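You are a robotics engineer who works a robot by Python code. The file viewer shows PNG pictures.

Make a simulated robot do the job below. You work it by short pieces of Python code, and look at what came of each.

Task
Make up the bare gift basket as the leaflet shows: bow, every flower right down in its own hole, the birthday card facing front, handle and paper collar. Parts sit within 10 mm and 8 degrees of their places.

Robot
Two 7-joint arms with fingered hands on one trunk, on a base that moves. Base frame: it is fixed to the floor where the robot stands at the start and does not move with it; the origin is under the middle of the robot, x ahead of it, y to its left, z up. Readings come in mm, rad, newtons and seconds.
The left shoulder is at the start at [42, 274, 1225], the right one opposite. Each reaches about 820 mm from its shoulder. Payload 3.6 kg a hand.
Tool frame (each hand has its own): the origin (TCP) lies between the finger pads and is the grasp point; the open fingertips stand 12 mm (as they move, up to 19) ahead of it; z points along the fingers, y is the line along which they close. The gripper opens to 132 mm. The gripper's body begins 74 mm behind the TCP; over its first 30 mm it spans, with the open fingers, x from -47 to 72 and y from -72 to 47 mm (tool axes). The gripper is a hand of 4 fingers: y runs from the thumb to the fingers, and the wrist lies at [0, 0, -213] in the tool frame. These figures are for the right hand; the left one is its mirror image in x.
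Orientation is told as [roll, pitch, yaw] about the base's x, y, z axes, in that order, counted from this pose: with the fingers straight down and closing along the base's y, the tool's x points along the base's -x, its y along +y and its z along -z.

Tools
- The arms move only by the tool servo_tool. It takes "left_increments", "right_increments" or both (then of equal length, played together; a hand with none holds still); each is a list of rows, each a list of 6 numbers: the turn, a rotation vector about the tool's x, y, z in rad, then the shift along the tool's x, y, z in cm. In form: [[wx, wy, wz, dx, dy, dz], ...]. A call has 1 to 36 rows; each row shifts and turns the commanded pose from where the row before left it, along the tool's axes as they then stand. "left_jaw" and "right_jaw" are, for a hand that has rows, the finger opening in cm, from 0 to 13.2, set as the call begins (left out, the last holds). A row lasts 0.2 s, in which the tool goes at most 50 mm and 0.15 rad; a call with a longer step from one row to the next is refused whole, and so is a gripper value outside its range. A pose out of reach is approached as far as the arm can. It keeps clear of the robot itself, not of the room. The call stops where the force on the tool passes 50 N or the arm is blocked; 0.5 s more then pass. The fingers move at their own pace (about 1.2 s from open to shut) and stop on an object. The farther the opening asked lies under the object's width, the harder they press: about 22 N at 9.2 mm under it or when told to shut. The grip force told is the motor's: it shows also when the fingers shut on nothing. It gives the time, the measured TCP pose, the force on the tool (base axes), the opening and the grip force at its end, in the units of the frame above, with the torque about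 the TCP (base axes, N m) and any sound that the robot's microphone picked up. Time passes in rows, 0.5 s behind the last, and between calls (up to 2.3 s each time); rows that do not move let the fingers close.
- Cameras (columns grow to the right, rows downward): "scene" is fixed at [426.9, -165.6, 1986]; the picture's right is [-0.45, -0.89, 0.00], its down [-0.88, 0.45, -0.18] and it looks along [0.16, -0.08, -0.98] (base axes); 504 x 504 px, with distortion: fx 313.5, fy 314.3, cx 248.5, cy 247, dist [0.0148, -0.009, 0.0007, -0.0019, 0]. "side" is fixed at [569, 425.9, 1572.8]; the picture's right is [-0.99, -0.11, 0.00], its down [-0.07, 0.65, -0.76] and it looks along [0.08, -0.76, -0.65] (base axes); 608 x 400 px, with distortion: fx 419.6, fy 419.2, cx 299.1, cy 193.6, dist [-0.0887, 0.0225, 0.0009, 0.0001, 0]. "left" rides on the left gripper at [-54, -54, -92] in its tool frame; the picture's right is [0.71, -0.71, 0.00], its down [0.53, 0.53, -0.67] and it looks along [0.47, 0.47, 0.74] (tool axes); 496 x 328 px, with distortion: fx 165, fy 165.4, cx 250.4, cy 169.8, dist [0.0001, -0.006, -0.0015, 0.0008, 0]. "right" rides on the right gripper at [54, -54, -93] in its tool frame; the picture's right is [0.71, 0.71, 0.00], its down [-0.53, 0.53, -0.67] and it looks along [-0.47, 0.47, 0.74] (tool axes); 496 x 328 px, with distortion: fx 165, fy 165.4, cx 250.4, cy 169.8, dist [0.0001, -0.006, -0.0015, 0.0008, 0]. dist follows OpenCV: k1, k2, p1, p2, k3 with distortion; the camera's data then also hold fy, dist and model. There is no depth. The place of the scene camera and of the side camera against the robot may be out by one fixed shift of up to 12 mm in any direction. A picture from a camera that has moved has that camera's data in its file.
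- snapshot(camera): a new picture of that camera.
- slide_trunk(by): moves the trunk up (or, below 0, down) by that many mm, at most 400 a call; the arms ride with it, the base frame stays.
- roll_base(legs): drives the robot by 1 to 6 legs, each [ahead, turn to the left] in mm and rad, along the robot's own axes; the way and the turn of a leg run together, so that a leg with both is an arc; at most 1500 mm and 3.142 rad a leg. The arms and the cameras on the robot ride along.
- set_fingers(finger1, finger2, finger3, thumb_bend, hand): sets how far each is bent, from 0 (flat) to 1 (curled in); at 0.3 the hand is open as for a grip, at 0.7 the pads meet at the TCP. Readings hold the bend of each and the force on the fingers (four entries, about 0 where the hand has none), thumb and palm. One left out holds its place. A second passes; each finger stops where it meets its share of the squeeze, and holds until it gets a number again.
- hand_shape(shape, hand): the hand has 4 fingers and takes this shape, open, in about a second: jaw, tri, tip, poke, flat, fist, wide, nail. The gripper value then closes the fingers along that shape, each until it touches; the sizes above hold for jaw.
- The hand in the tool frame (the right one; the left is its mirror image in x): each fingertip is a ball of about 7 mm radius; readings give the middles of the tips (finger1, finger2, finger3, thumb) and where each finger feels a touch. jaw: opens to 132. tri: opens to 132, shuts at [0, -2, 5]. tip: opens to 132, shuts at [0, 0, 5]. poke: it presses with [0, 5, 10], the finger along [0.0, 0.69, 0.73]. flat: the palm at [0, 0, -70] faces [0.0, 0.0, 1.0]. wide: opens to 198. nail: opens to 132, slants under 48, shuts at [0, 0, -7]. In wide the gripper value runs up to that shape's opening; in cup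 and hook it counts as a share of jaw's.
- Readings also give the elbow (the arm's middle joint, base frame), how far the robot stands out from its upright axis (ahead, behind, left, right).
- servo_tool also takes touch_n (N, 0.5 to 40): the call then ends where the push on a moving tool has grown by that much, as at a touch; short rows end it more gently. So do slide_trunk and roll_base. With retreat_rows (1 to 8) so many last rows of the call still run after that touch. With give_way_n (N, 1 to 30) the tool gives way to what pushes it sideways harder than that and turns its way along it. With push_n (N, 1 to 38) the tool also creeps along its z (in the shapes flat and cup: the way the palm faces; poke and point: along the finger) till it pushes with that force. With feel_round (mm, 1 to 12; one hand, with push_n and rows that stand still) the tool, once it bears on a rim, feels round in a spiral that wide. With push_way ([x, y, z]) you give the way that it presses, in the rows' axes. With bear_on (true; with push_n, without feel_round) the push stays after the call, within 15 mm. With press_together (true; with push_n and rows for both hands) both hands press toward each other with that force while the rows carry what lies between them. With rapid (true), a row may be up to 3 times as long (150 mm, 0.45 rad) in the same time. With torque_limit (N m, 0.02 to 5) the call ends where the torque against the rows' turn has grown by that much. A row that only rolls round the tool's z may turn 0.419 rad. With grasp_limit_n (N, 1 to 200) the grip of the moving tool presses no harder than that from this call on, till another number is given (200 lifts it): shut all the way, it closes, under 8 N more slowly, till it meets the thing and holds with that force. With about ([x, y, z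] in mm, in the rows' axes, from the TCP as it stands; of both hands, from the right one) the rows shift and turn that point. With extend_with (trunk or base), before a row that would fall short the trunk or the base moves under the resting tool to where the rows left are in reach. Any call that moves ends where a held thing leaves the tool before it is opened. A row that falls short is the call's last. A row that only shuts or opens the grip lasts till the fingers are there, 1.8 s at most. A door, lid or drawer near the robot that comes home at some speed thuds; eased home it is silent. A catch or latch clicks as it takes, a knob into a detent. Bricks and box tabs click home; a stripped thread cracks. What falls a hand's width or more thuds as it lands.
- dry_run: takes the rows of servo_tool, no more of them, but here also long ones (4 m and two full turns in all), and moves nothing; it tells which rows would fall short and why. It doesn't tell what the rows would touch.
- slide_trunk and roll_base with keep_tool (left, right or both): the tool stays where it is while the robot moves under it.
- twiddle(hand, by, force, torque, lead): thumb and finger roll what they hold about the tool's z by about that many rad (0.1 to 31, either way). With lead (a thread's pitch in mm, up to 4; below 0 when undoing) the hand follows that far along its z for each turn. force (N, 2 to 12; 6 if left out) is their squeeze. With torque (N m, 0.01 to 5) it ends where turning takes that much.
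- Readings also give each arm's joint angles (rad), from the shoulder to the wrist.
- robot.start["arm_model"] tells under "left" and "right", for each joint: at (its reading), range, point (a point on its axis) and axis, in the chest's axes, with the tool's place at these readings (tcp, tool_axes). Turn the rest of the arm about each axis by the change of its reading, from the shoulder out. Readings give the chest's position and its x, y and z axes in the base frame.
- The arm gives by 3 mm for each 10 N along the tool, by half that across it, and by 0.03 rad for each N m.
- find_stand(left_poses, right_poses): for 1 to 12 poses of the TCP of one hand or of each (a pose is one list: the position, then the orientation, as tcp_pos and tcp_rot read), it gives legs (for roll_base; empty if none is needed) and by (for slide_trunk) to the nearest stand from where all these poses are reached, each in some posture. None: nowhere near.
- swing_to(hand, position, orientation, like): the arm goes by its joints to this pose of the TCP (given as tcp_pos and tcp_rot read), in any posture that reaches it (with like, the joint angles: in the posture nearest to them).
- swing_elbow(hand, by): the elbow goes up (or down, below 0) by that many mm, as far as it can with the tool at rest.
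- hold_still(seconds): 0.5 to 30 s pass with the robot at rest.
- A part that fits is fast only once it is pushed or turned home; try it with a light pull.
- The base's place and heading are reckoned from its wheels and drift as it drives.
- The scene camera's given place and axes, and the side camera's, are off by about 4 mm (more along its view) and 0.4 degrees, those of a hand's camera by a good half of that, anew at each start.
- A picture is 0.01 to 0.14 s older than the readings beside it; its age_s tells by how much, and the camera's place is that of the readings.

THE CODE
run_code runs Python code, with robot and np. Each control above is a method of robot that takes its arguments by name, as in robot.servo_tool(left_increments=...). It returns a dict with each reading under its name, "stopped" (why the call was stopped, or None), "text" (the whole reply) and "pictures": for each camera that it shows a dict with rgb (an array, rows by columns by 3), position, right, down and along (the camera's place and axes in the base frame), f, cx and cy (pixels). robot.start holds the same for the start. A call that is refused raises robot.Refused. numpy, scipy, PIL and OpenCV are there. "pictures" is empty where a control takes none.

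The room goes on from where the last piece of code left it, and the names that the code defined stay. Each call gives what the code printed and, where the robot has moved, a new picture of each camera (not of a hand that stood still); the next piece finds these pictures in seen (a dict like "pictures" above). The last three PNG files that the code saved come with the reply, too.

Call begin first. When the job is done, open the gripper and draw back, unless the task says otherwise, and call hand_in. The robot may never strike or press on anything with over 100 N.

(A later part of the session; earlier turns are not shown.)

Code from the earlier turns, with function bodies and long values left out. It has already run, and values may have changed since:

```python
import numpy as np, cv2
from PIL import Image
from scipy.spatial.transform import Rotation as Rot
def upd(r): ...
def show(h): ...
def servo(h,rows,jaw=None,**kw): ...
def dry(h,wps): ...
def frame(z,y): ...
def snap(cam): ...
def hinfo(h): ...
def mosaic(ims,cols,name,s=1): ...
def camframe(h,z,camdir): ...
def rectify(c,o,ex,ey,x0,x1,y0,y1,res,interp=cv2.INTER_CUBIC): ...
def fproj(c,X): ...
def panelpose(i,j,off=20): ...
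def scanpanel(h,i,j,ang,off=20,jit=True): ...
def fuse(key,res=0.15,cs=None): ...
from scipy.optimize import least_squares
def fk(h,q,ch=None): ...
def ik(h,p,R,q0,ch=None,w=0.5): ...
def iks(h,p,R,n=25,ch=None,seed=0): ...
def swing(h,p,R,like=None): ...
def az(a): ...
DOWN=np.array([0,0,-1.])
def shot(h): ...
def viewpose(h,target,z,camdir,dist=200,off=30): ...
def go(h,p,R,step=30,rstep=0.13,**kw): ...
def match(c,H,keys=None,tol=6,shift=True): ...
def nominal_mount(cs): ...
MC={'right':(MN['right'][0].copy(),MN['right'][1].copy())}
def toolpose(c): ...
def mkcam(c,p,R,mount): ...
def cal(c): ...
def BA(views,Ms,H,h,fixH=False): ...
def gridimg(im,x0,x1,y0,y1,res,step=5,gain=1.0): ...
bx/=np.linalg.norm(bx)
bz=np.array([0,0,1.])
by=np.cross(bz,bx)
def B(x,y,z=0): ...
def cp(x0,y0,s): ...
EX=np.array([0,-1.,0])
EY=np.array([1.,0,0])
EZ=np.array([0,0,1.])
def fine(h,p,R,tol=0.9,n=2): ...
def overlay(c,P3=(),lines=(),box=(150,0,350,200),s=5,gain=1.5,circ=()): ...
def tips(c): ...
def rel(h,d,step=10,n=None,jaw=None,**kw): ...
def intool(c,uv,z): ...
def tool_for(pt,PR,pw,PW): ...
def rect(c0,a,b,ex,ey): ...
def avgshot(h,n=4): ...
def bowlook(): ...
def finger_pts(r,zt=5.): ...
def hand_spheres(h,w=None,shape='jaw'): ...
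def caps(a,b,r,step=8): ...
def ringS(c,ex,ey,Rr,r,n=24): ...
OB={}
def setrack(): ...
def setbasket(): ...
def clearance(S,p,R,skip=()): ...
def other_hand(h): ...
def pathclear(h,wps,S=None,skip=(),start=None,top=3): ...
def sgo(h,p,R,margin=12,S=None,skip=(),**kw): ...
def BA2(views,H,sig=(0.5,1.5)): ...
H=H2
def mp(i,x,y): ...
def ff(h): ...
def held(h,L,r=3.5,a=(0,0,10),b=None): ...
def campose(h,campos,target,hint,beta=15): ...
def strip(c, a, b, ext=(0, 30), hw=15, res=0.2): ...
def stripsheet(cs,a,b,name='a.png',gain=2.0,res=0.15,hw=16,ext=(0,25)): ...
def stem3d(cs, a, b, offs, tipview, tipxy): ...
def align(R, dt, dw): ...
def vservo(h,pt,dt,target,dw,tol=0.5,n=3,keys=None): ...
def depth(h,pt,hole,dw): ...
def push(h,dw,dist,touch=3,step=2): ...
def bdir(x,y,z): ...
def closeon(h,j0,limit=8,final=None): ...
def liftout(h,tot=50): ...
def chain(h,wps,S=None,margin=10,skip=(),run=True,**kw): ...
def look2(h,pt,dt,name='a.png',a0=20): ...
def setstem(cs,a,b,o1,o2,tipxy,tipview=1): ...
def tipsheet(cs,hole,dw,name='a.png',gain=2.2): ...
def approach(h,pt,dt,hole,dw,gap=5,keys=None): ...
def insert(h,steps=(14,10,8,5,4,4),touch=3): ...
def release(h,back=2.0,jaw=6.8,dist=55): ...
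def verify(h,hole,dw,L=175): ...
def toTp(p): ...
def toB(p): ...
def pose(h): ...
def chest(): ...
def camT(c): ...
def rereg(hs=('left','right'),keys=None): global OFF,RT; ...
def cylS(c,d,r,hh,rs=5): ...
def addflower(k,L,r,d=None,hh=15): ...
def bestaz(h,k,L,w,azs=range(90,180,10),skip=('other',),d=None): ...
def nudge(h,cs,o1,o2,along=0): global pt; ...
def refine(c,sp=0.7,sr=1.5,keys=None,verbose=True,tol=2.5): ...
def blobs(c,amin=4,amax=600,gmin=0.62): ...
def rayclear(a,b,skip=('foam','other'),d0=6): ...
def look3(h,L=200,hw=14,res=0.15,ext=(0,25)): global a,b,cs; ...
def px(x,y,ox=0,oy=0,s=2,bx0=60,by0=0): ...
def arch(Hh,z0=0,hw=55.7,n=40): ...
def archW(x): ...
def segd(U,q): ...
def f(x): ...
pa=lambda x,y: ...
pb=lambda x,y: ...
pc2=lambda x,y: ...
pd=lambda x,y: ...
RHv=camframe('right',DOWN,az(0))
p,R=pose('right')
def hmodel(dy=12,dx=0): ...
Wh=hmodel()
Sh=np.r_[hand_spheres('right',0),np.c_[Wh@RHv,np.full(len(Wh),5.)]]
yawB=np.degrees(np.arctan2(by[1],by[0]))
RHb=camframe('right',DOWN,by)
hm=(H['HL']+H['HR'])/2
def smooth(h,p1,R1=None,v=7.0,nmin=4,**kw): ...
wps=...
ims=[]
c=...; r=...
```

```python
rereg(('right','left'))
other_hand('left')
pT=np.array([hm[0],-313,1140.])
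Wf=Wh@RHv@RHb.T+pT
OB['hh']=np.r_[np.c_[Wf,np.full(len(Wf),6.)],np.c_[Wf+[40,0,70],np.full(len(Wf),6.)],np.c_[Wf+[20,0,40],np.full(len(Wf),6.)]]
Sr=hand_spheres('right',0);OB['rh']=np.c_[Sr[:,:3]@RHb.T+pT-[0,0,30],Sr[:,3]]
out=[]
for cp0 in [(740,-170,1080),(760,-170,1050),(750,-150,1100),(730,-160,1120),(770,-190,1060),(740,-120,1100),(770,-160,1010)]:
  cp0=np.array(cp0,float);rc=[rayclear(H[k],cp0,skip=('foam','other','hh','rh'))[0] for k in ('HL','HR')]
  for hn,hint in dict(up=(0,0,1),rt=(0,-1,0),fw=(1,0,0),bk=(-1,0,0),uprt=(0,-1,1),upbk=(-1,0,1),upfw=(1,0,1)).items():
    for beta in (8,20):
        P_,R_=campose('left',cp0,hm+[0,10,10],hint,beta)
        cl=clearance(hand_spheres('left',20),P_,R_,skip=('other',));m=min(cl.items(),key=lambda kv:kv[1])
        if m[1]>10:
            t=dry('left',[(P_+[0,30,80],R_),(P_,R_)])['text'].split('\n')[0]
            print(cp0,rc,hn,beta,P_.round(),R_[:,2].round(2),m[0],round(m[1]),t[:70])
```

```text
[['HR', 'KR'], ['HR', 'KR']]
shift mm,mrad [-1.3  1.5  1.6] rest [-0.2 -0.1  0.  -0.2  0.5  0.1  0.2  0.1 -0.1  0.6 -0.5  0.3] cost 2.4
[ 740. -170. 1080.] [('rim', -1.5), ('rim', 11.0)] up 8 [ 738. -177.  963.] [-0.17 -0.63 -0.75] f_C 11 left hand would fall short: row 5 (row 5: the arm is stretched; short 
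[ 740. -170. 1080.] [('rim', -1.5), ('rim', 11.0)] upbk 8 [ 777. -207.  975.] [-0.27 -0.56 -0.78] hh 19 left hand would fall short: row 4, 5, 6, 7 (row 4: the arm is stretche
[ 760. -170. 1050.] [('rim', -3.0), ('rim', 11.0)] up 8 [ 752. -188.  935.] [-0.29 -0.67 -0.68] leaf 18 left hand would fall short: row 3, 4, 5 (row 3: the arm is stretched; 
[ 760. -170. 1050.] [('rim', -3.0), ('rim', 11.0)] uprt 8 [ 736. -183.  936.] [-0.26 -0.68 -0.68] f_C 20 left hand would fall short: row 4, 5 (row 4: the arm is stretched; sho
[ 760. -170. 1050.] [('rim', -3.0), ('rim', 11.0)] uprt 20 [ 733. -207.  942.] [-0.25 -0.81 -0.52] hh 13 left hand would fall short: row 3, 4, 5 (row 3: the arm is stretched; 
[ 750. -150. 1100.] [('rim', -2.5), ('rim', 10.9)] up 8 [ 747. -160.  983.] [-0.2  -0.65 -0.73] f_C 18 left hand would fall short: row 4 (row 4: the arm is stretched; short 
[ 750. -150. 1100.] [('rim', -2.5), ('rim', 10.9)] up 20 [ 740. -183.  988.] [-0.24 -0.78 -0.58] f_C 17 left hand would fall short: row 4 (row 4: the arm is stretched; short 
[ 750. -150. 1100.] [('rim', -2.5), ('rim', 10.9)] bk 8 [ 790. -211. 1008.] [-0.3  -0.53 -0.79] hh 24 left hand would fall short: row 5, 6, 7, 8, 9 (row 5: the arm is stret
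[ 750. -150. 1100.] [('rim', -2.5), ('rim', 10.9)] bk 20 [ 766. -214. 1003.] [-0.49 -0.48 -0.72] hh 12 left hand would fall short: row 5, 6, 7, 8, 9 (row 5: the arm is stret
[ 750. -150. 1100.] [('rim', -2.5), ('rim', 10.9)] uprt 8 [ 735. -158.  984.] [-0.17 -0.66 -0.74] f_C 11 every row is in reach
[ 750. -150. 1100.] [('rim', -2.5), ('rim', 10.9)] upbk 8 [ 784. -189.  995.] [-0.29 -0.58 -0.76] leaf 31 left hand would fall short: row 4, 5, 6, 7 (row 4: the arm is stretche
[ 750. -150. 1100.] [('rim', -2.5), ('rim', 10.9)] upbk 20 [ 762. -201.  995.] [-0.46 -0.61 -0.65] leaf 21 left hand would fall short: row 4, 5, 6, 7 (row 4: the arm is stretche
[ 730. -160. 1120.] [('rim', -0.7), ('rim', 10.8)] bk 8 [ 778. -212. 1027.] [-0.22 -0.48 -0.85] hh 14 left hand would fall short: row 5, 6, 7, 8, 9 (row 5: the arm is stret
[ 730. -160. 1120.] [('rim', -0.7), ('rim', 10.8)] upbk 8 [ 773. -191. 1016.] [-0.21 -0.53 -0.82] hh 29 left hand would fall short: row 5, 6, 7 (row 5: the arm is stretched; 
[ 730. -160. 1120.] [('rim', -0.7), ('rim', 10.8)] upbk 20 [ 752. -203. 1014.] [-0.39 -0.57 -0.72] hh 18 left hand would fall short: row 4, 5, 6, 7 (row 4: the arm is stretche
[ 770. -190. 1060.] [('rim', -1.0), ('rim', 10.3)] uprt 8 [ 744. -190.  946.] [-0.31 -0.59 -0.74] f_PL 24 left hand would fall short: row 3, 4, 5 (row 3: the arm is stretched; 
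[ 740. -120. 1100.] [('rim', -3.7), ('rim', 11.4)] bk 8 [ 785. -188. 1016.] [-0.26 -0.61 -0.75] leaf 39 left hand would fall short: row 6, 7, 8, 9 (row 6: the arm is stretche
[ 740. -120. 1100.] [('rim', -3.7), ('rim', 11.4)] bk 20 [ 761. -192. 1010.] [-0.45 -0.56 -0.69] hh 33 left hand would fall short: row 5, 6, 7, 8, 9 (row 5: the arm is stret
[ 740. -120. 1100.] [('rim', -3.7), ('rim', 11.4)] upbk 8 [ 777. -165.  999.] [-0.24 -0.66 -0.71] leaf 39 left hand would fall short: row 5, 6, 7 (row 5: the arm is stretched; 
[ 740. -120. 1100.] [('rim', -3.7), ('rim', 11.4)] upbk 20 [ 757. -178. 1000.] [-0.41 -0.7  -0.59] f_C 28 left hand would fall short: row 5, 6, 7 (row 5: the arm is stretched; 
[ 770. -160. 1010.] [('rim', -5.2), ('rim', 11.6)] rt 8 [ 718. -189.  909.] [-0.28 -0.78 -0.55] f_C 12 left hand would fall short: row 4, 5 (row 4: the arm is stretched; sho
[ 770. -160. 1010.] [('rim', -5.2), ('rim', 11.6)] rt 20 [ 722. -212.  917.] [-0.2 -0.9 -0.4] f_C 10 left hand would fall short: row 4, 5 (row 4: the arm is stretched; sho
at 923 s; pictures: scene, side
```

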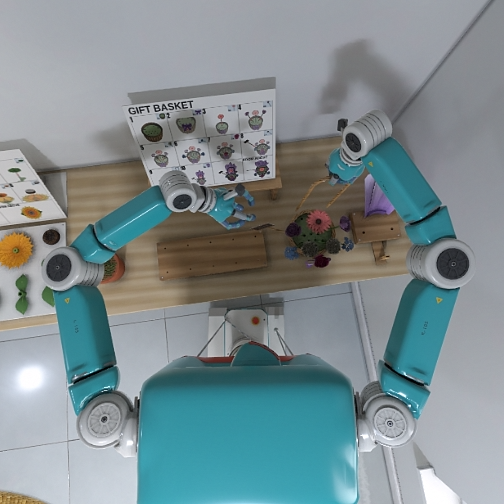

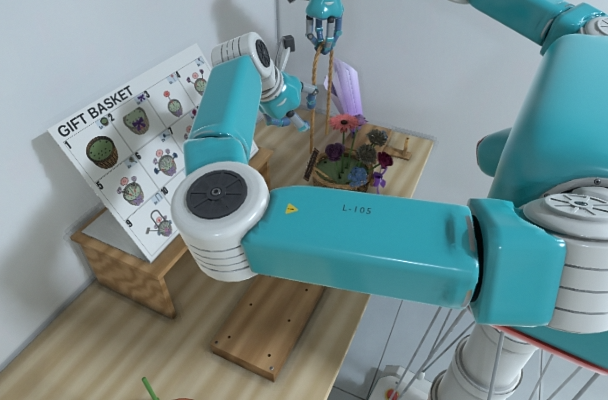

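```python
out=[]
for x in (715,735,755):
 for y in (-170,-140,-110):
  for z in (1100,1130,1160,1190):
   cp0=np.array([x,y,z],float)
   for hn,hint in dict(up=(0,0,1),fw=(1,0,0),bk=(-1,0,0),upbk=(-1,0,1),upfw=(1,0,1),dn=(0,0,-1),dnfw=(1,0,-1)).items():
    for beta in (6,18):
        P_,R_=campose('left',cp0,hm+[0,10,10],hint,beta)
        cl=clearance(hand_spheres('left',20),P_,R_,skip=('other',));m=min(cl.items(),key=lambda kv:kv[1])
        if m[1]>20: out.append((np.linalg.norm(cp0-hm),cp0,hn,beta,P_,R_,m))
out.sort(key=lambda o:o[0]);print(len(out));k=0
for d_,cp0,hn,beta,P_,R_,m in out[:150]:
    t=dry('left',[(P_+[0,30,60],R_),(P_,R_)])['text'].split('\n')[0]
    if t.startswith('every'):
        print(round(d_),cp0,hn,beta,P_.round(),R_[:,2].round(2),m[0],round(m[1]),rayclear(H['HL'],cp0,skip=('foam','other','hh','rh'))[0],rayclear(H['HR'],cp0,skip=('foam','other','hh','rh'))[0]);k+=1
        if k>14:break
```

```text
188
293 [ 715. -110. 1100.] upbk 6 [ 764. -151. 1002.] [-0.12 -0.69 -0.72] f_C 21 ('rim', -2.7) ('rim', 11.7)
312 [ 735. -170. 1160.] upfw 6 [ 670. -185. 1064.] [ 0.   -0.44 -0.9 ] f_C 25 ('rim', 0.4) ('rim', 10.2)
316 [ 715. -110. 1130.] upbk 6 [ 765. -146. 1030.] [-0.12 -0.64 -0.76] f_C 23 ('rim', -2.1) ('rim', 11.5)
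328 [ 755. -140. 1160.] up 6 [ 756. -138. 1043.] [-0.18 -0.56 -0.81] f_C 29 ('rim', -1.6) ('rim', 10.4)
328 [ 755. -140. 1160.] up 18 [ 748. -161. 1045.] [-0.23 -0.71 -0.67] f_C 27 ('rim', -1.6) ('rim', 10.4)
340 [ 735. -170. 1190.] up 6 [ 739. -152. 1074.] [-0.11 -0.46 -0.88] f_C 25 ('rim', 0.8) ('rim', 9.9)
340 [ 735. -170. 1190.] upfw 6 [ 670. -184. 1094.] [ 0.01 -0.41 -0.91] f_C 41 ('rim', 0.8) ('rim', 9.9)
341 [ 715. -110. 1160.] upbk 6 [ 766. -142. 1060.] [-0.12 -0.59 -0.8 ] f_C 33 ('rim', -1.5) ('rim', 11.2)
342 [ 755. -170. 1190.] upfw 6 [ 685. -181. 1097.] [-0.05 -0.41 -0.91] f_C 34 ('rim', 0.4) ('rim', 9.6)
342 [ 755. -170. 1190.] upfw 18 [ 704. -194. 1088.] [ 0.14 -0.48 -0.87] f_C 24 ('rim', 0.4) ('rim', 9.6)
344 [ 755. -110. 1160.] up 6 [ 754. -116. 1043.] [-0.17 -0.63 -0.76] f_C 30 ('rim', -3.0) ('rim', 10.8)
344 [ 755. -110. 1160.] up 18 [ 747. -140. 1047.] [-0.2  -0.77 -0.61] f_C 24 ('rim', -3.0) ('rim', 10.8)
351 [ 715. -140. 1190.] upfw 6 [ 657. -161. 1090.] [ 0.07 -0.48 -0.87] f_C 29 ('rim', 0.1) ('rim', 10.6)
352 [ 735. -140. 1190.] up 6 [ 737. -131. 1073.] [-0.1  -0.53 -0.84] f_C 26 ('rim', -0.5) ('rim', 10.4)
352 [ 735. -140. 1190.] upfw 6 [ 672. -159. 1093.] [ 0.01 -0.49 -0.87] f_C 27 ('rim', -0.5) ('rim', 10.4)
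at 923 s; pictures: scene, side
```

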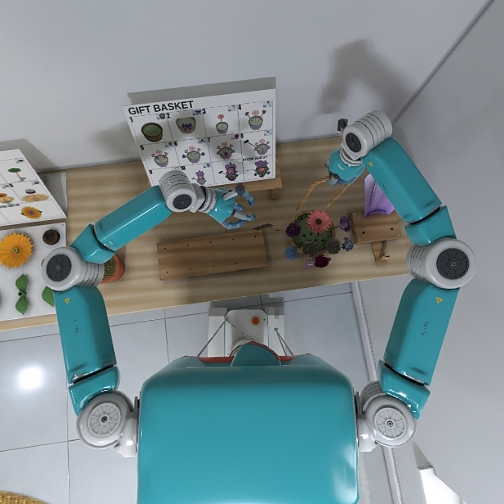

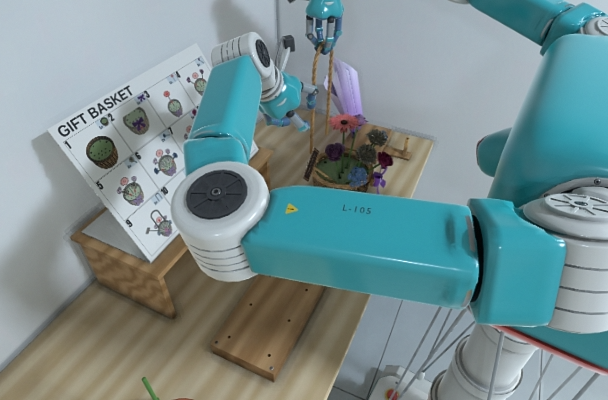

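```python
P_,R_=campose('left',(742,-160,1188),hm+[0,10,10],(0,0,1),9)
ok=chain('left',[(P_+[0,30,60],R_),(P_,R_)],hand_spheres('left',40),margin=15);show('left')
OB.pop('hh');OB.pop('rh')
p,R=pose('right')
wps=[(np.array([hm[0]+3,-313,p[2]]),RHb),(np.array([hm[0]+1,-313,1180.]),RHb)]
print(pathclear('right',wps,Sh))
for P_,R_ in wps: r=smooth('right',P_,R_,v=5)
upd(robot.hold_still(seconds=2));show('right')
c1=cal(avgshot('right',3));c2=cal(avgshot('left',3));cs=[c1,c2]
Wn=Wh@RHv@c1['R'].T+c1['p']
HK=[H[k] for k in ('HL','HR','KL','KR')]
mosaic([overlay(c1,HK,lines=[Wn],box=(185,35,315,135),s=6,gain=1.6),overlay(c2,HK,lines=[Wn],box=(185,0,315,100),s=6,gain=1.9)],2,'a.png')
```

```text
[('f_C', 25), ('hh', 65), ('f_PL', 75)] every row is in reach
left p [ 744.2 -153.6 1071. ] z [-0.147 -0.532 -0.834] y [ 0.836  0.384 -0.392] F [-0.6  0.2 -0.3] w 40.1 g 0.0 elb [ 576.  167. 1264.] q [ 1.44  0.13 -1.1   0.64  1.81 -1.22  1.32] stop None
[('rim', 11), ('f_G', 12), ('f_PR', 15)]
right p [ 708.9 -312.  1179.5] z [ 0.001 -0.004 -1.   ] y [-0.724 -0.69   0.002] F [0.4 0.7 0. ] w 0.1 g 7.2 elb [ 457. -454. 1368.] q [ 1.57  0.91 -1.28  1.33 -1.42  1.65 -0.15] stop None
code33:17: RuntimeWarning: invalid value encountered in cast
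  cv2.polylines(im,[np.round(T(LL)*16).astype(np.int32)],False,(0,255,255),1,cv2.LINE_AA,4)
at 933 s; pictures: scene, right, left, side, a.png
```

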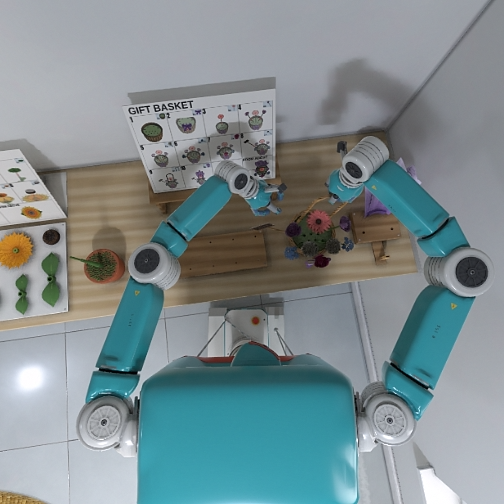

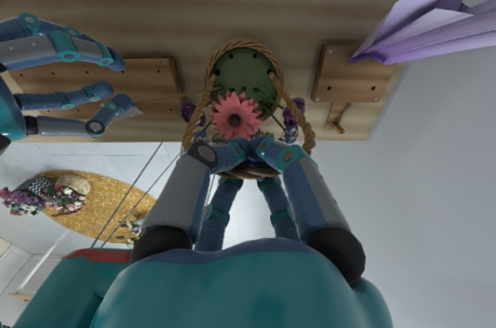

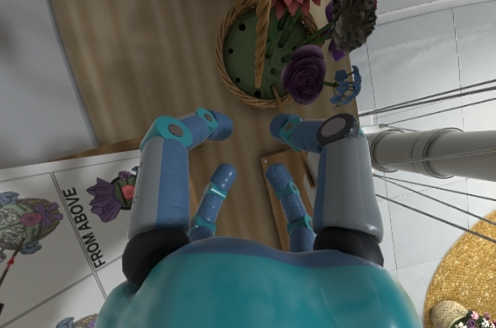

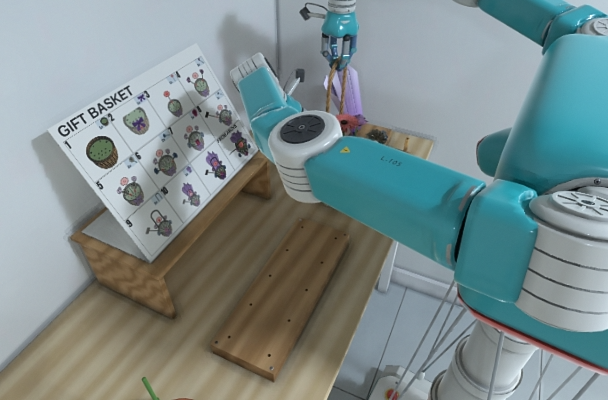

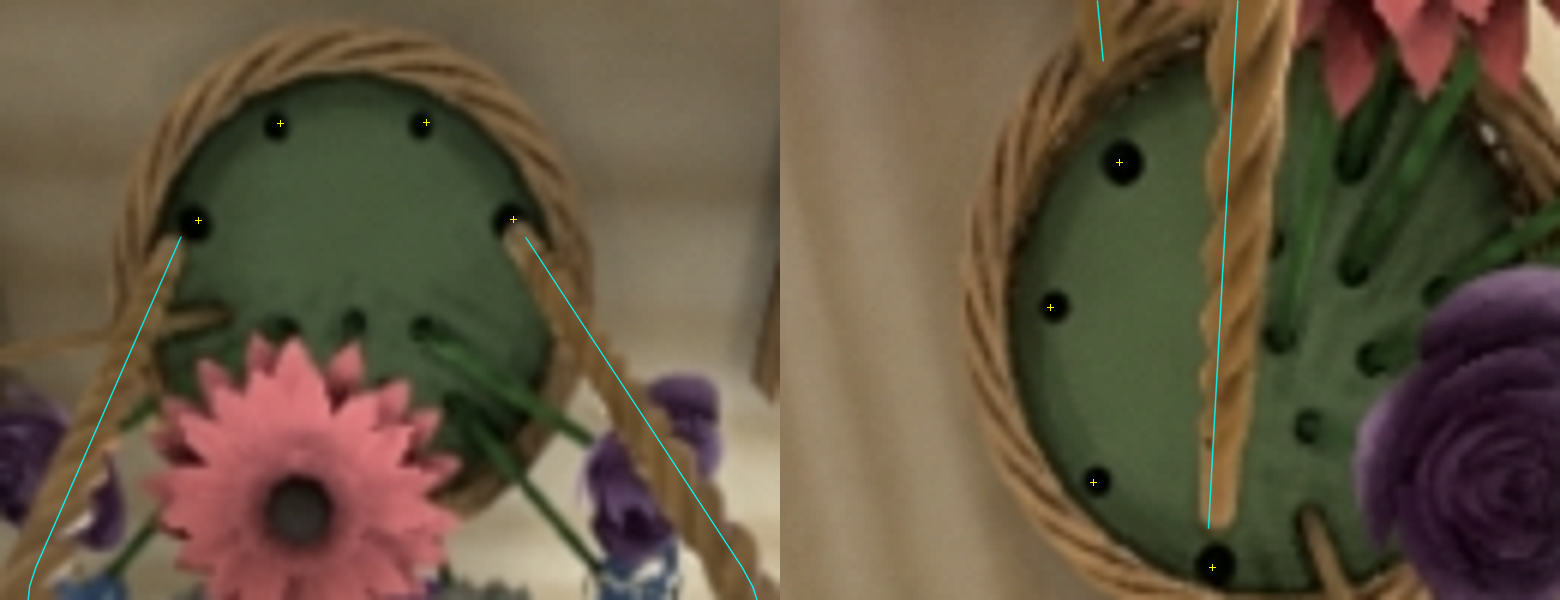

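```python
import scipy.ndimage as ndi
def holec(c,k,rad=8.5):
    X=H[k].copy()
    for it in range(2):
        im=rectify(c,X,EX,EY,-rad,rad,-rad,rad,0.2).astype(float)[...,1]
        xs=np.arange(-rad,rad,0.2);ys=np.arange(rad,-rad,-0.2);XX,YY=np.meshgrid(xs,ys);RR=np.hypot(XX,YY)
        g=ndi.gaussian_filter(im,2);lo=g[RR<4].min();bg=np.percentile(g[(RR>rad-1.5)&(RR<rad)],30)
        m=(g<lo+0.4*(bg-lo))&(RR<rad);lab,n=ndi.label(m)
        i=np.unravel_index(np.argmin(np.where(RR<4,g,999)),g.shape);m=lab==lab[i]
        X=X+EX*XX[m].mean()+EY*YY[m].mean()
    return X,2*np.sqrt(m.sum()*0.04/np.pi)
def refine2(c,keys,sp=0.8,sr=1.5,verbose=True):
    c0=cal(c);hs={k:holec(c0,k) for k in keys};uv=fproj(c0,np.array([hs[k][0] for k in keys]))
    mount=MC[c['h']];p,R=c0['p'],c0['R']
    mk=lambda x:mkcam(c,p+x[:3],Rot.from_rotvec(x[3:]*1e-3).as_matrix()@R,mount)
    f=lambda x:np.r_[x[:3]/sp,x[3:]/sr,((fproj(mk(x),np.array([H[k] for k in keys]))-uv)/0.12).ravel()]
    s=least_squares(f,np.zeros(6),loss='soft_l1')
    if verbose:print('ref2',{k:((hs[k][0]-H[k])[:2].round(1).tolist(),round(hs[k][1],1)) for k in keys},s.x.round(1),'rms',(0.12*np.sqrt(np.mean(s.fun[6:]**2))).round(2))
    return mk(s.x)
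cs=[refine2(c1,['KL','KR']),refine2(c2,['KL','KR','HR'])]
def legsheet(cs,zs=(-10,90),name='a.png',res=0.11,hw=12,gain=(1.8,2.1),keys=('HL','HR')):
    ims=[]
    for k in keys:
        for c,g in zip(cs,gain):
            a_=H[k]+[0,0,zs[1]];im,u,v,L=strip(c,a_,H[k],(0,-zs[0]),hw,res)
            ims.append(gridimg(im,-zs[1],-zs[0],-hw,hw,res,5,g))
    mosaic(ims,1,name)
legsheet(cs)
```

```text
ref2 {'KL': ([-0.5, 1.3], np.float64(6.3)), 'KR': ([-0.3, 1.0], np.float64(6.1))} [ 0.3 -0.8 -0.2 -0.7 -0.3 -0.3] rms 0.07
ref2 {'KL': ([-0.3, 2.9], np.float64(6.9)), 'KR': ([-0.1, 3.0], np.float64(6.7)), 'HR': ([-0.1, 3.3], np.float64(10.3))} [ 0.2 -2.1  1.  -1.4 -0.   0.1] rms 0.04
at 933 s; pictures: a.png
```

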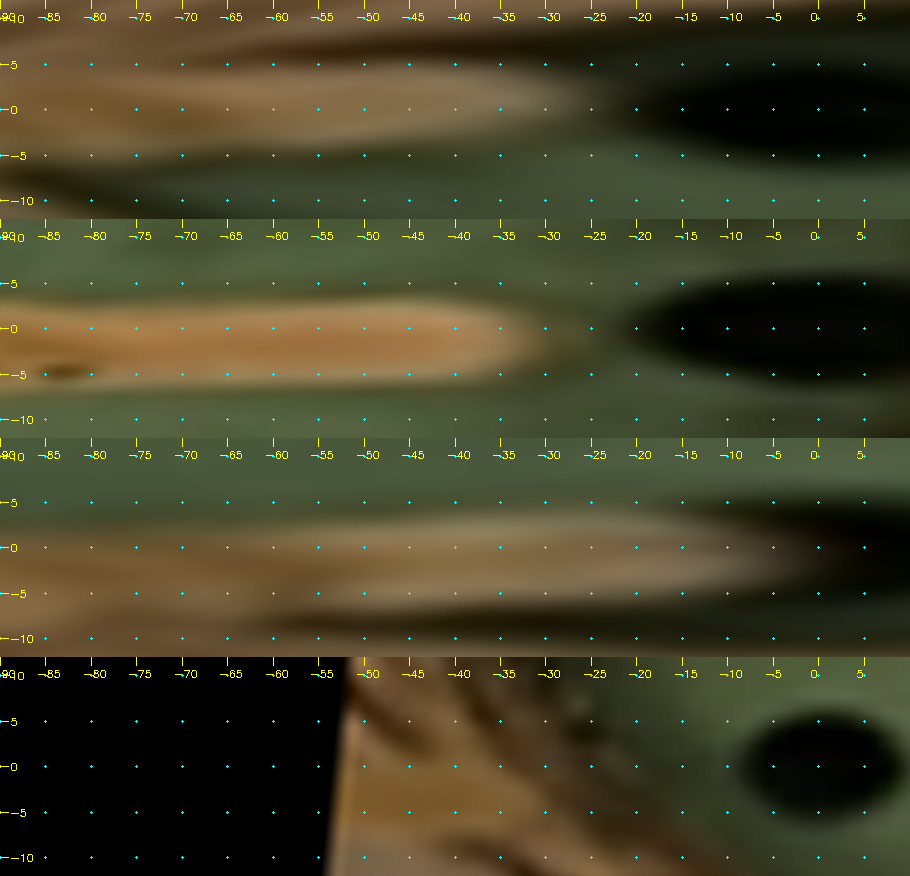

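```python
def stripray(c,k,x,y,top=90):
    a_=H[k]+[0,0,top];_,u,v,L=strip(c,a_,H[k],res=5);P=H[k]+u*x+v*y;d=P-c['position'];return c['position'],d/np.linalg.norm(d)
def hpose(x):
    Q=np.c_[bx,by,bz]@Rot.from_rotvec(x[3:6]).as_matrix();m=hm+np.c_[bx,by,bz]@x[:3]
    return m,Q
def fithandle(cs,lines,ends,hw=55.6,Ltop=276,r=4.3,x0=None):
    c=cs[0]
    def f(x):
        m,Q=hpose(x);T_={'HL':m-Q[:,0]*hw,'HR':m+Q[:,0]*hw};d=Q[:,2];res=[]
        for i,k,xx,yy in lines:
            o,u=stripray(cs[i],k,xx,yy);n=np.cross(u,d);n/=np.linalg.norm(n);res.append((T_[k]-o)@n/0.4)
        for i,k,xx,yy in ends:
            o,u=stripray(cs[i],k,xx,yy);e=-(u-d*(u@d));e/=np.linalg.norm(e);P=T_[k]+e*r*0.8
            n=np.cross(u,d);n/=np.linalg.norm(n);w=np.cross(n,u);res.append((P-o)@w/0.8)
        ap=m+d*Ltop-c['p']
        res+=[ap@by/1.0,(ap@bx-0)/4,(ap[2]-13)/5]
        return np.array(res)
    s=least_squares(f,np.array([0,0,35,0,0,0.]) if x0 is None else x0);x=s.x;m,Q=hpose(x)
    print('mid',x[:3].round(2),'rot deg',np.degrees(x[3:]).round(2),'res',s.fun.round(1))
    for k,sg in (('HL',-1),('HR',1)):print(k,(np.c_[bx,by,bz].T@(m+sg*Q[:,0]*hw-H[k])).round(1))
    print('apex rel TCP',(np.c_[bx,by,bz].T@(m+Q[:,2]*Ltop-c['p'])).round(1))
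    return x
xH=fithandle(cs,[(0,'HL',-55,0.3),(0,'HL',-80,-0.8),(1,'HL',-85,-2.2),(1,'HL',-45,-1.5),(0,'HR',-50,-2.2),(0,'HR',-25,-1.1),(1,'HR',-45,-3.8)],
  [(0,'HL',-25,1.0),(1,'HL',-31,-1.5),(0,'HR',-2,-1.5),(1,'HR',-31,-4)])
```

```text
mid [-0.47  2.57 39.83] rot deg [0.15 3.35 1.26] res [ 0.9  0.4  0.4  0.2 -1.  -1.   0.8  0.5 -0.6  1.2 -0.3 -0.1  0.9 -0.1]
HL [-0.5  1.6 43.1]
HR [-0.4  3.5 36.6]
apex rel TCP [ 3.5 -0.1 12.7]
at 933 s; pictures: none, as the robot has not moved
```

```python
p,R=pose('right')
R2=Rot.from_euler('z',-1.2,degrees=True).as_matrix()@R
r=smooth('right',p+bx*0.3-by*2.5,R2,v=1.0,nmin=6)
p,R=pose('right')
r=smooth('right',p+[0,0,-27],R,v=3)
upd(robot.hold_still(seconds=1.5));show('right')
cs=[refine2(avgshot('right',4),['KL','KR']),refine2(avgshot('left',4),['KL','KR'])]
legsheet(cs,zs=(-25,65))
mosaic([overlay(cs[0],HK,box=(185,35,315,135),s=6,gain=1.6),overlay(cs[1],HK,box=(185,0,315,100),s=6,gain=1.9)],2,'b.png')
```

```text
right p [ 705.7 -312.9 1153.7] z [-0.002  0.006 -1.   ] y [-0.742 -0.67  -0.003] F [ 0.8  0.3 -1.3] w 0.1 g 7.1 elb [ 457. -455. 1354.] q [ 1.52  0.91 -1.29  1.36 -1.44  1.6  -0.11] stop None
ref2 {'KL': ([-1.6, 2.6], np.float64(6.5)), 'KR': ([-1.5, 2.5], np.float64(6.4))} [ 1.3 -2.3 -0.2 -0.9 -0.7 -0.2] rms 0.03
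ref2 {'KL': ([-1.1, 0.1], np.float64(6.9)), 'KR': ([-1.0, 0.1], np.float64(6.8))} [ 0.9 -0.1 -0.  -0.  -0.4  0.1] rms 0.03
at 938 s; pictures: scene, right, side, a.png, b.png
```

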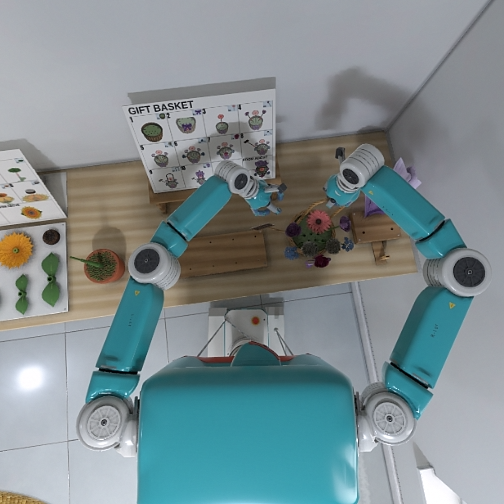

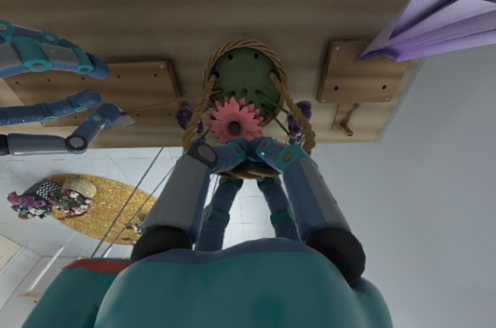

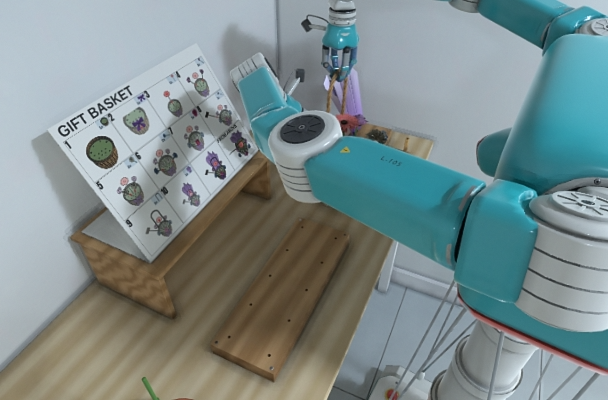

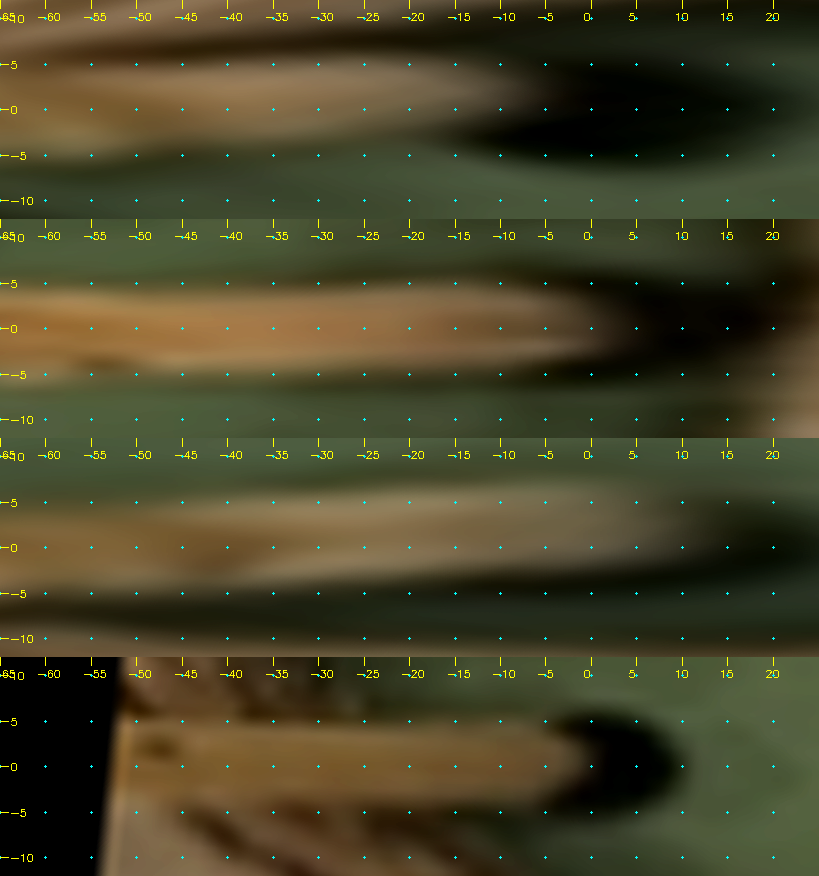

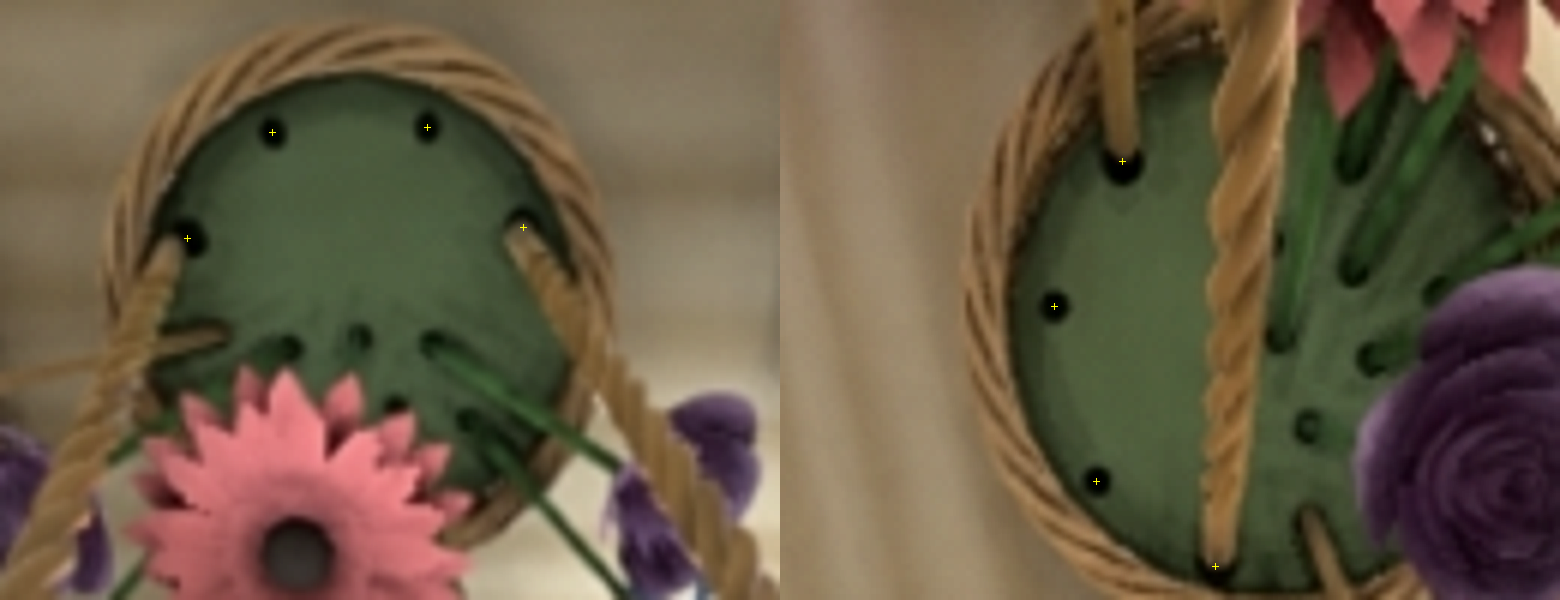

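```python
xH=fithandle(cs,[(0,'HL',-25,1.8),(0,'HL',-50,0.2),(1,'HL',-50,-0.7),(1,'HL',-15,0.0),(0,'HR',-45,0.3),(0,'HR',-5,2.5),(1,'HR',-40,0.4),(1,'HR',-10,0.1)],
  [(0,'HL',-5,2.0),(1,'HL',3,0),(0,'HR',13,2.7),(1,'HR',0,0)])
p,R=pose('right')
d=-bx*xH[0]-by*xH[1];print(d)
r=servo('right',[[0,0,0,*map(float,R.T@(d+[0,0,-4])/10/5)]]*5)
upd(robot.hold_still(seconds=1.5));show('right')
cs=[refine2(avgshot('right',4),['KL','KR']),refine2(avgshot('left',4),['KL','KR'])]
legsheet(cs,zs=(-25,65))
```

```text
mid [-2.31  0.26 12.  ] rot deg [ 0.01  3.66 -0.18] res [ 0.1  0.7  0.2  0.1 -0.5 -0.9 -0.4  1.   0.6 -0.5  0.6 -0.1 -0.3  0.5 -0.2]
HL [-2.3  0.7 15.6]
HR [-2.3 -0.2  8.4]
apex rel TCP [ 1.9 -0.3 11.8]
[-0.318 -2.304  0.   ]
right p [ 705.3 -315.3 1149.8] z [-0.002  0.006 -1.   ] y [-0.742 -0.67  -0.003] F [-0.8  0.6 -0.4] w 0.1 g 6.6 elb [ 455. -461. 1354.] q [ 1.51  0.92 -1.29  1.37 -1.45  1.59 -0.11] stop None
ref2 {'KL': ([-1.9, 2.1], np.float64(6.3)), 'KR': ([-1.6, 1.7], np.float64(6.4))} [ 1.4 -1.5 -0.4 -0.9 -0.7 -0.4] rms 0.1
ref2 {'KL': ([-1.1, 0.1], np.float64(6.9)), 'KR': ([-0.9, 0.1], np.float64(6.8))} [ 0.9 -0.   0.  -0.1 -0.4  0.1] rms 0.04
at 941 s; pictures: scene, right, side, a.png
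```

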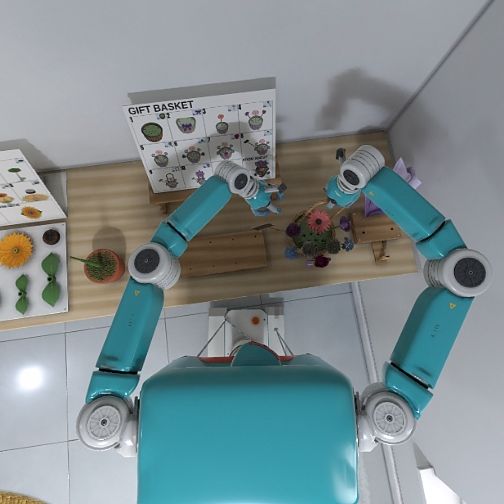

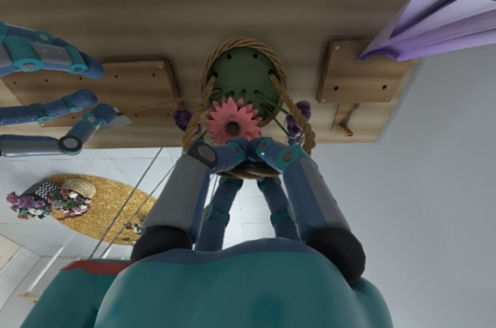

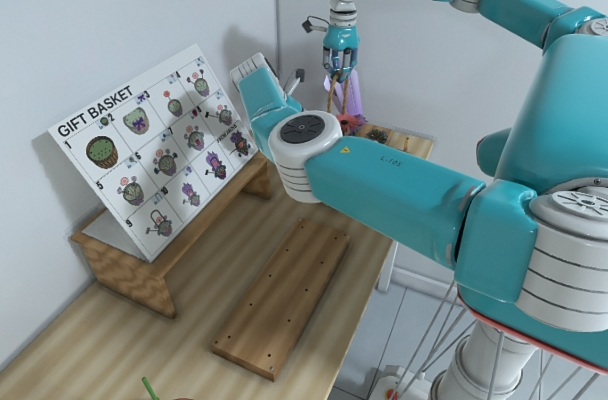

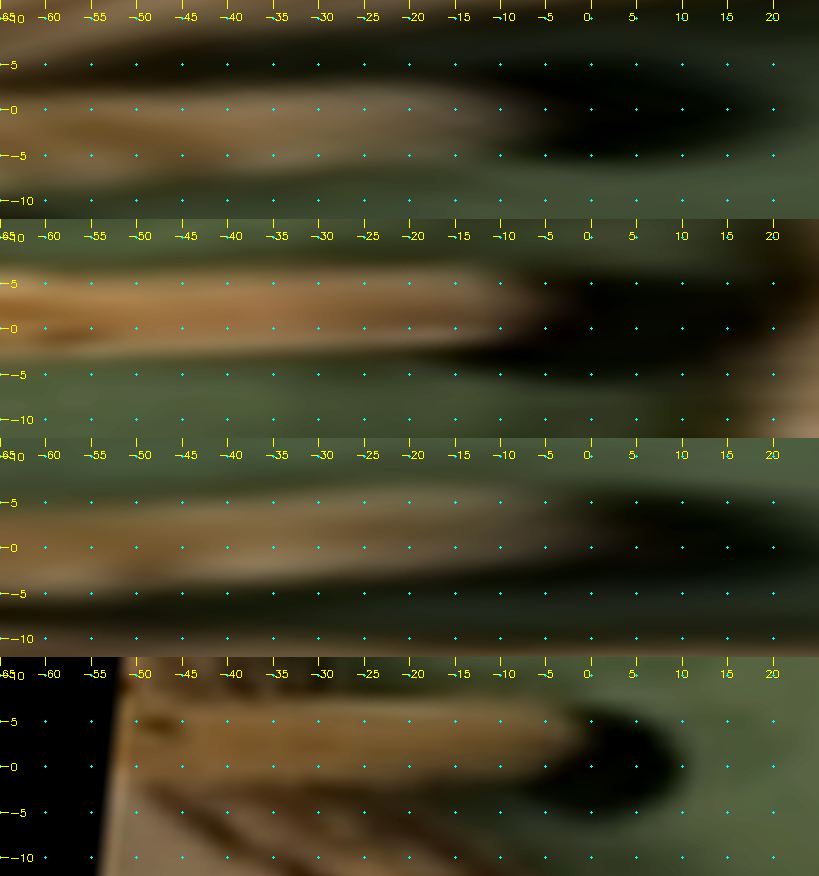

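```python
xH=fithandle(cs,[(0,'HL',-25,-1.5),(0,'HL',-50,-2.8),(1,'HL',-50,1.5),(1,'HL',-15,2.4),(0,'HR',-45,0.3),(0,'HR',-15,2.1),(1,'HR',-40,2.6),(1,'HR',-10,3.1)],
  [(0,'HL',-7,-1.2),(1,'HL',-5,2.5),(0,'HR',1,2.5),(1,'HR',0,3.2)])
ims=[]
for t_ in (0.6,0.5,2.0):
    upd(robot.hold_still(seconds=t_))
    c=refine2(avgshot('left',2),['KL','KR'],verbose=False)
    for k in ('HL','HR'):
        ims.append(gridimg(strip(c,H[k]+[0,0,40],H[k],(0,20),12,0.11)[0],-40,20,-12,12,0.11,5,2.1))
mosaic(ims,2,'a.png')
```

```text
mid [-0.61 -2.78  9.09] rot deg [-0.44  3.75 -0.07] res [ 0.1  0.1 -0.   0.1 -0.1 -0.4 -0.   0.   0.4 -0.9  0.7  0.1 -0.1  0.6 -0.1]
HL [-0.6 -2.4 12.7]
HR [-0.6 -3.1  5.5]
apex rel TCP [ 2.4 -0.1 12.4]
at 945 s; pictures: scene, side, a.png
```

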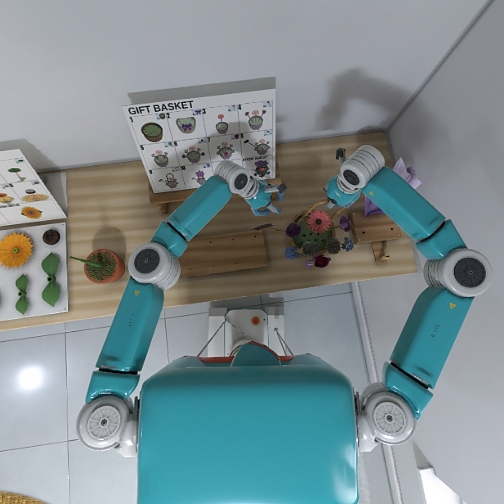

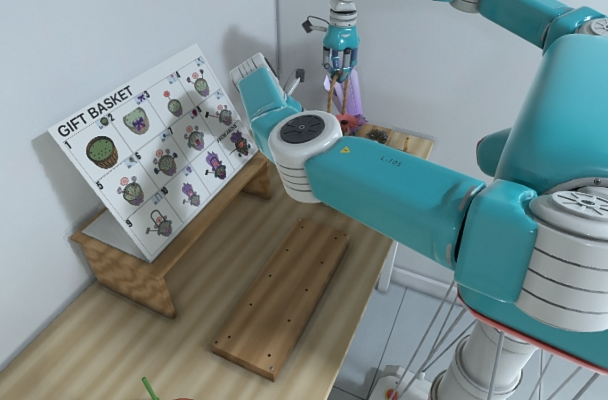

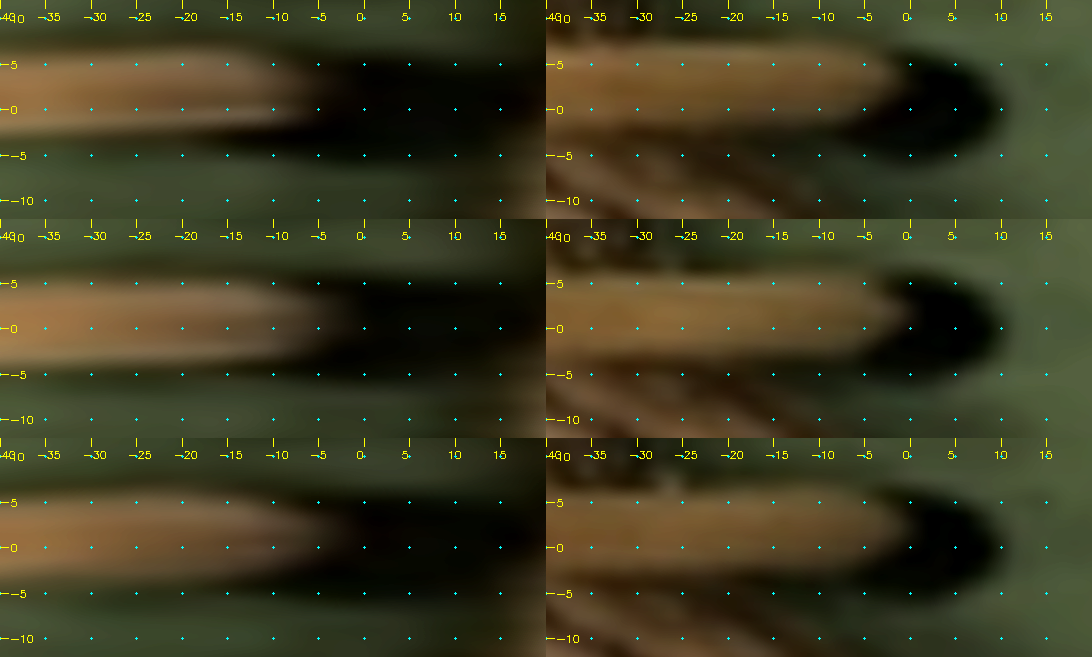

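```python
p,R=pose('right')
r=servo('right',[[0,0,0,*map(float,R.T@(by*1.5+bx*0.4)/10/8)]]*8)
upd(robot.hold_still(seconds=3))
ims=[]
def two():
    c=refine2(avgshot('left',2),['KL','KR'],verbose=False)
    for k in ('HL','HR'):
        ims.append(gridimg(strip(c,H[k]+[0,0,50],H[k],(0,20),12,0.11)[0],-50,20,-12,12,0.11,5,2.1))
two()
r=rel('right',[0,0,-20],step=1,touch_n=3);show('right');print(ff('right'))
two()
mosaic(ims,2,'a.png')
c=cal(avgshot('right',2));Image.fromarray(overlay(c,HK,box=(170,35,330,200),s=5,gain=1.5)).save('b.png')
```

```text
right p [ 706.4 -315.3 1129.3] z [-0.002  0.006 -1.   ] y [-0.742 -0.67  -0.003] F [ 0.1  0.1 -0.7] w 0.1 g 6.9 elb [ 456. -462. 1345.] q [ 1.48  0.91 -1.3   1.36 -1.47  1.56 -0.12] stop None
[0.0, 0.0, 0.0, 0.1]
at 953 s; pictures: scene, right, side, a.png, b.png
```

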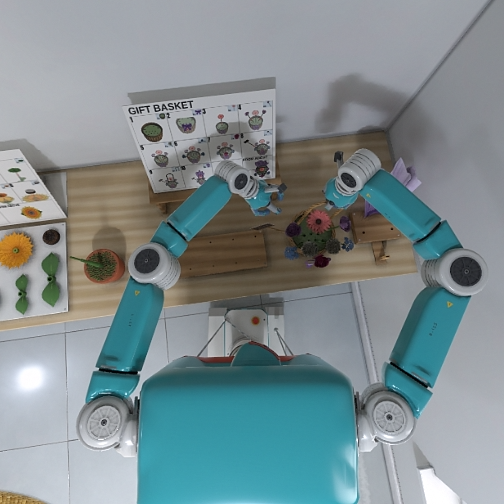

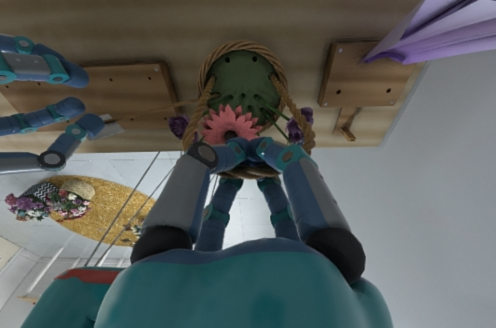

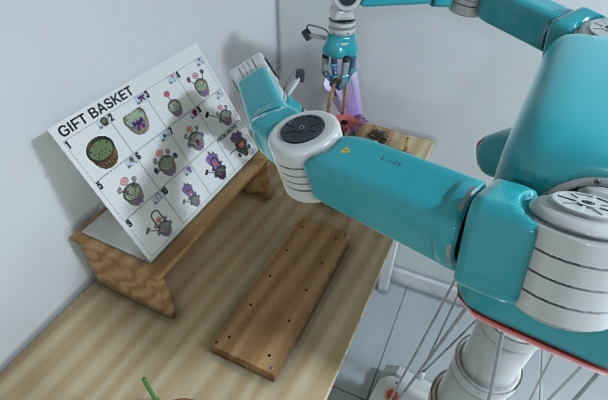

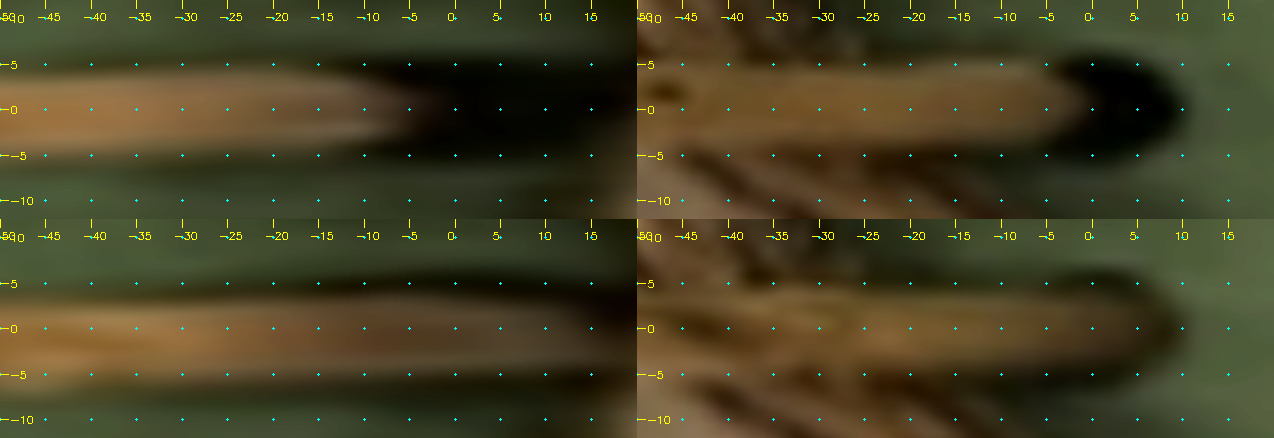

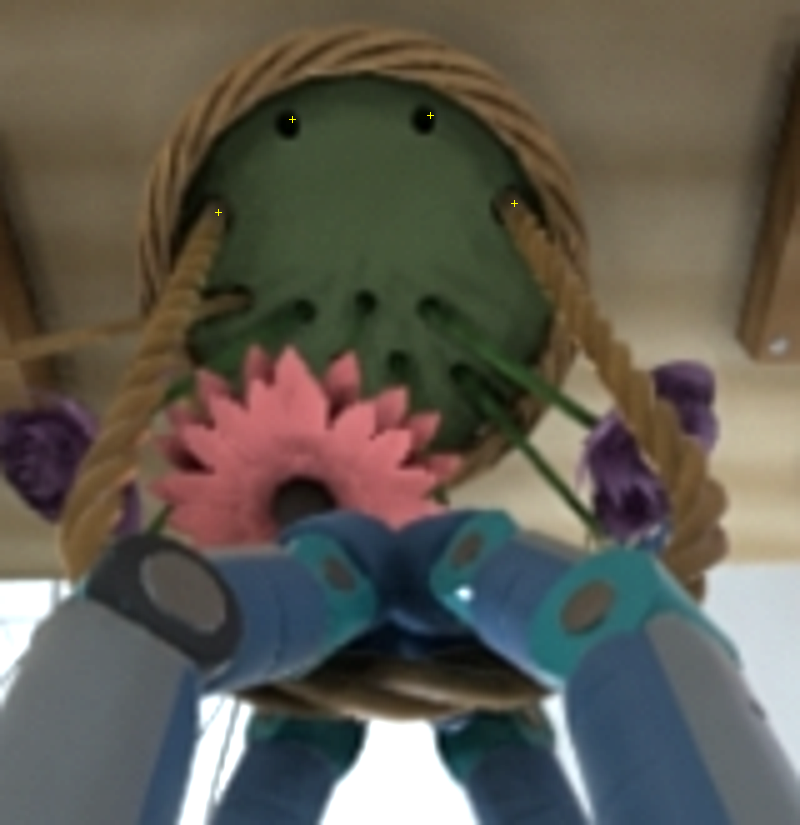

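```python
r=rel('right',-bx*9+[0,0,-3],step=1,touch_n=3)
r=rel('right',-bx*8+[0,0,-6],step=1,touch_n=3)
ims2=[];ims=[]
for dz in (8,6,6):
    r=rel('right',[0,0,-dz],step=1,touch_n=3);show('right')
    c=cal(avgshot('right',2));ims2.append(overlay(c,HK,box=(170,35,330,200),s=3.2,gain=1.5))
two();mosaic(ims,2,'a.png');mosaic(ims2,3,'b.png')
```

```text
right p [ 705.5 -298.5 1111.3] z [-0.002  0.006 -1.   ] y [-0.742 -0.67  -0.003] F [-0.7 -0.6 -0.8] w 0.1 g 6.6 elb [ 462. -454. 1334.] q [ 1.46  0.87 -1.31  1.38 -1.49  1.53 -0.07] stop None
right p [ 707.2 -299.2 1106. ] z [-0.003  0.006 -1.   ] y [-0.742 -0.67  -0.002] F [ 0.3 -0.3 -0.3] w 0.1 g 6.3 elb [ 464. -456. 1330.] q [ 1.45  0.87 -1.31  1.38 -1.49  1.52 -0.07] stop None
right p [ 704.9 -298.2 1100.5] z [-0.002  0.006 -1.   ] y [-0.742 -0.67  -0.003] F [-0.3 -0.4 -0.2] w 0.1 g 6.9 elb [ 462. -455. 1326.] q [ 1.44  0.87 -1.32  1.39 -1.5   1.51 -0.07] stop None
at 963 s; pictures: scene, right, side, a.png, b.png
```

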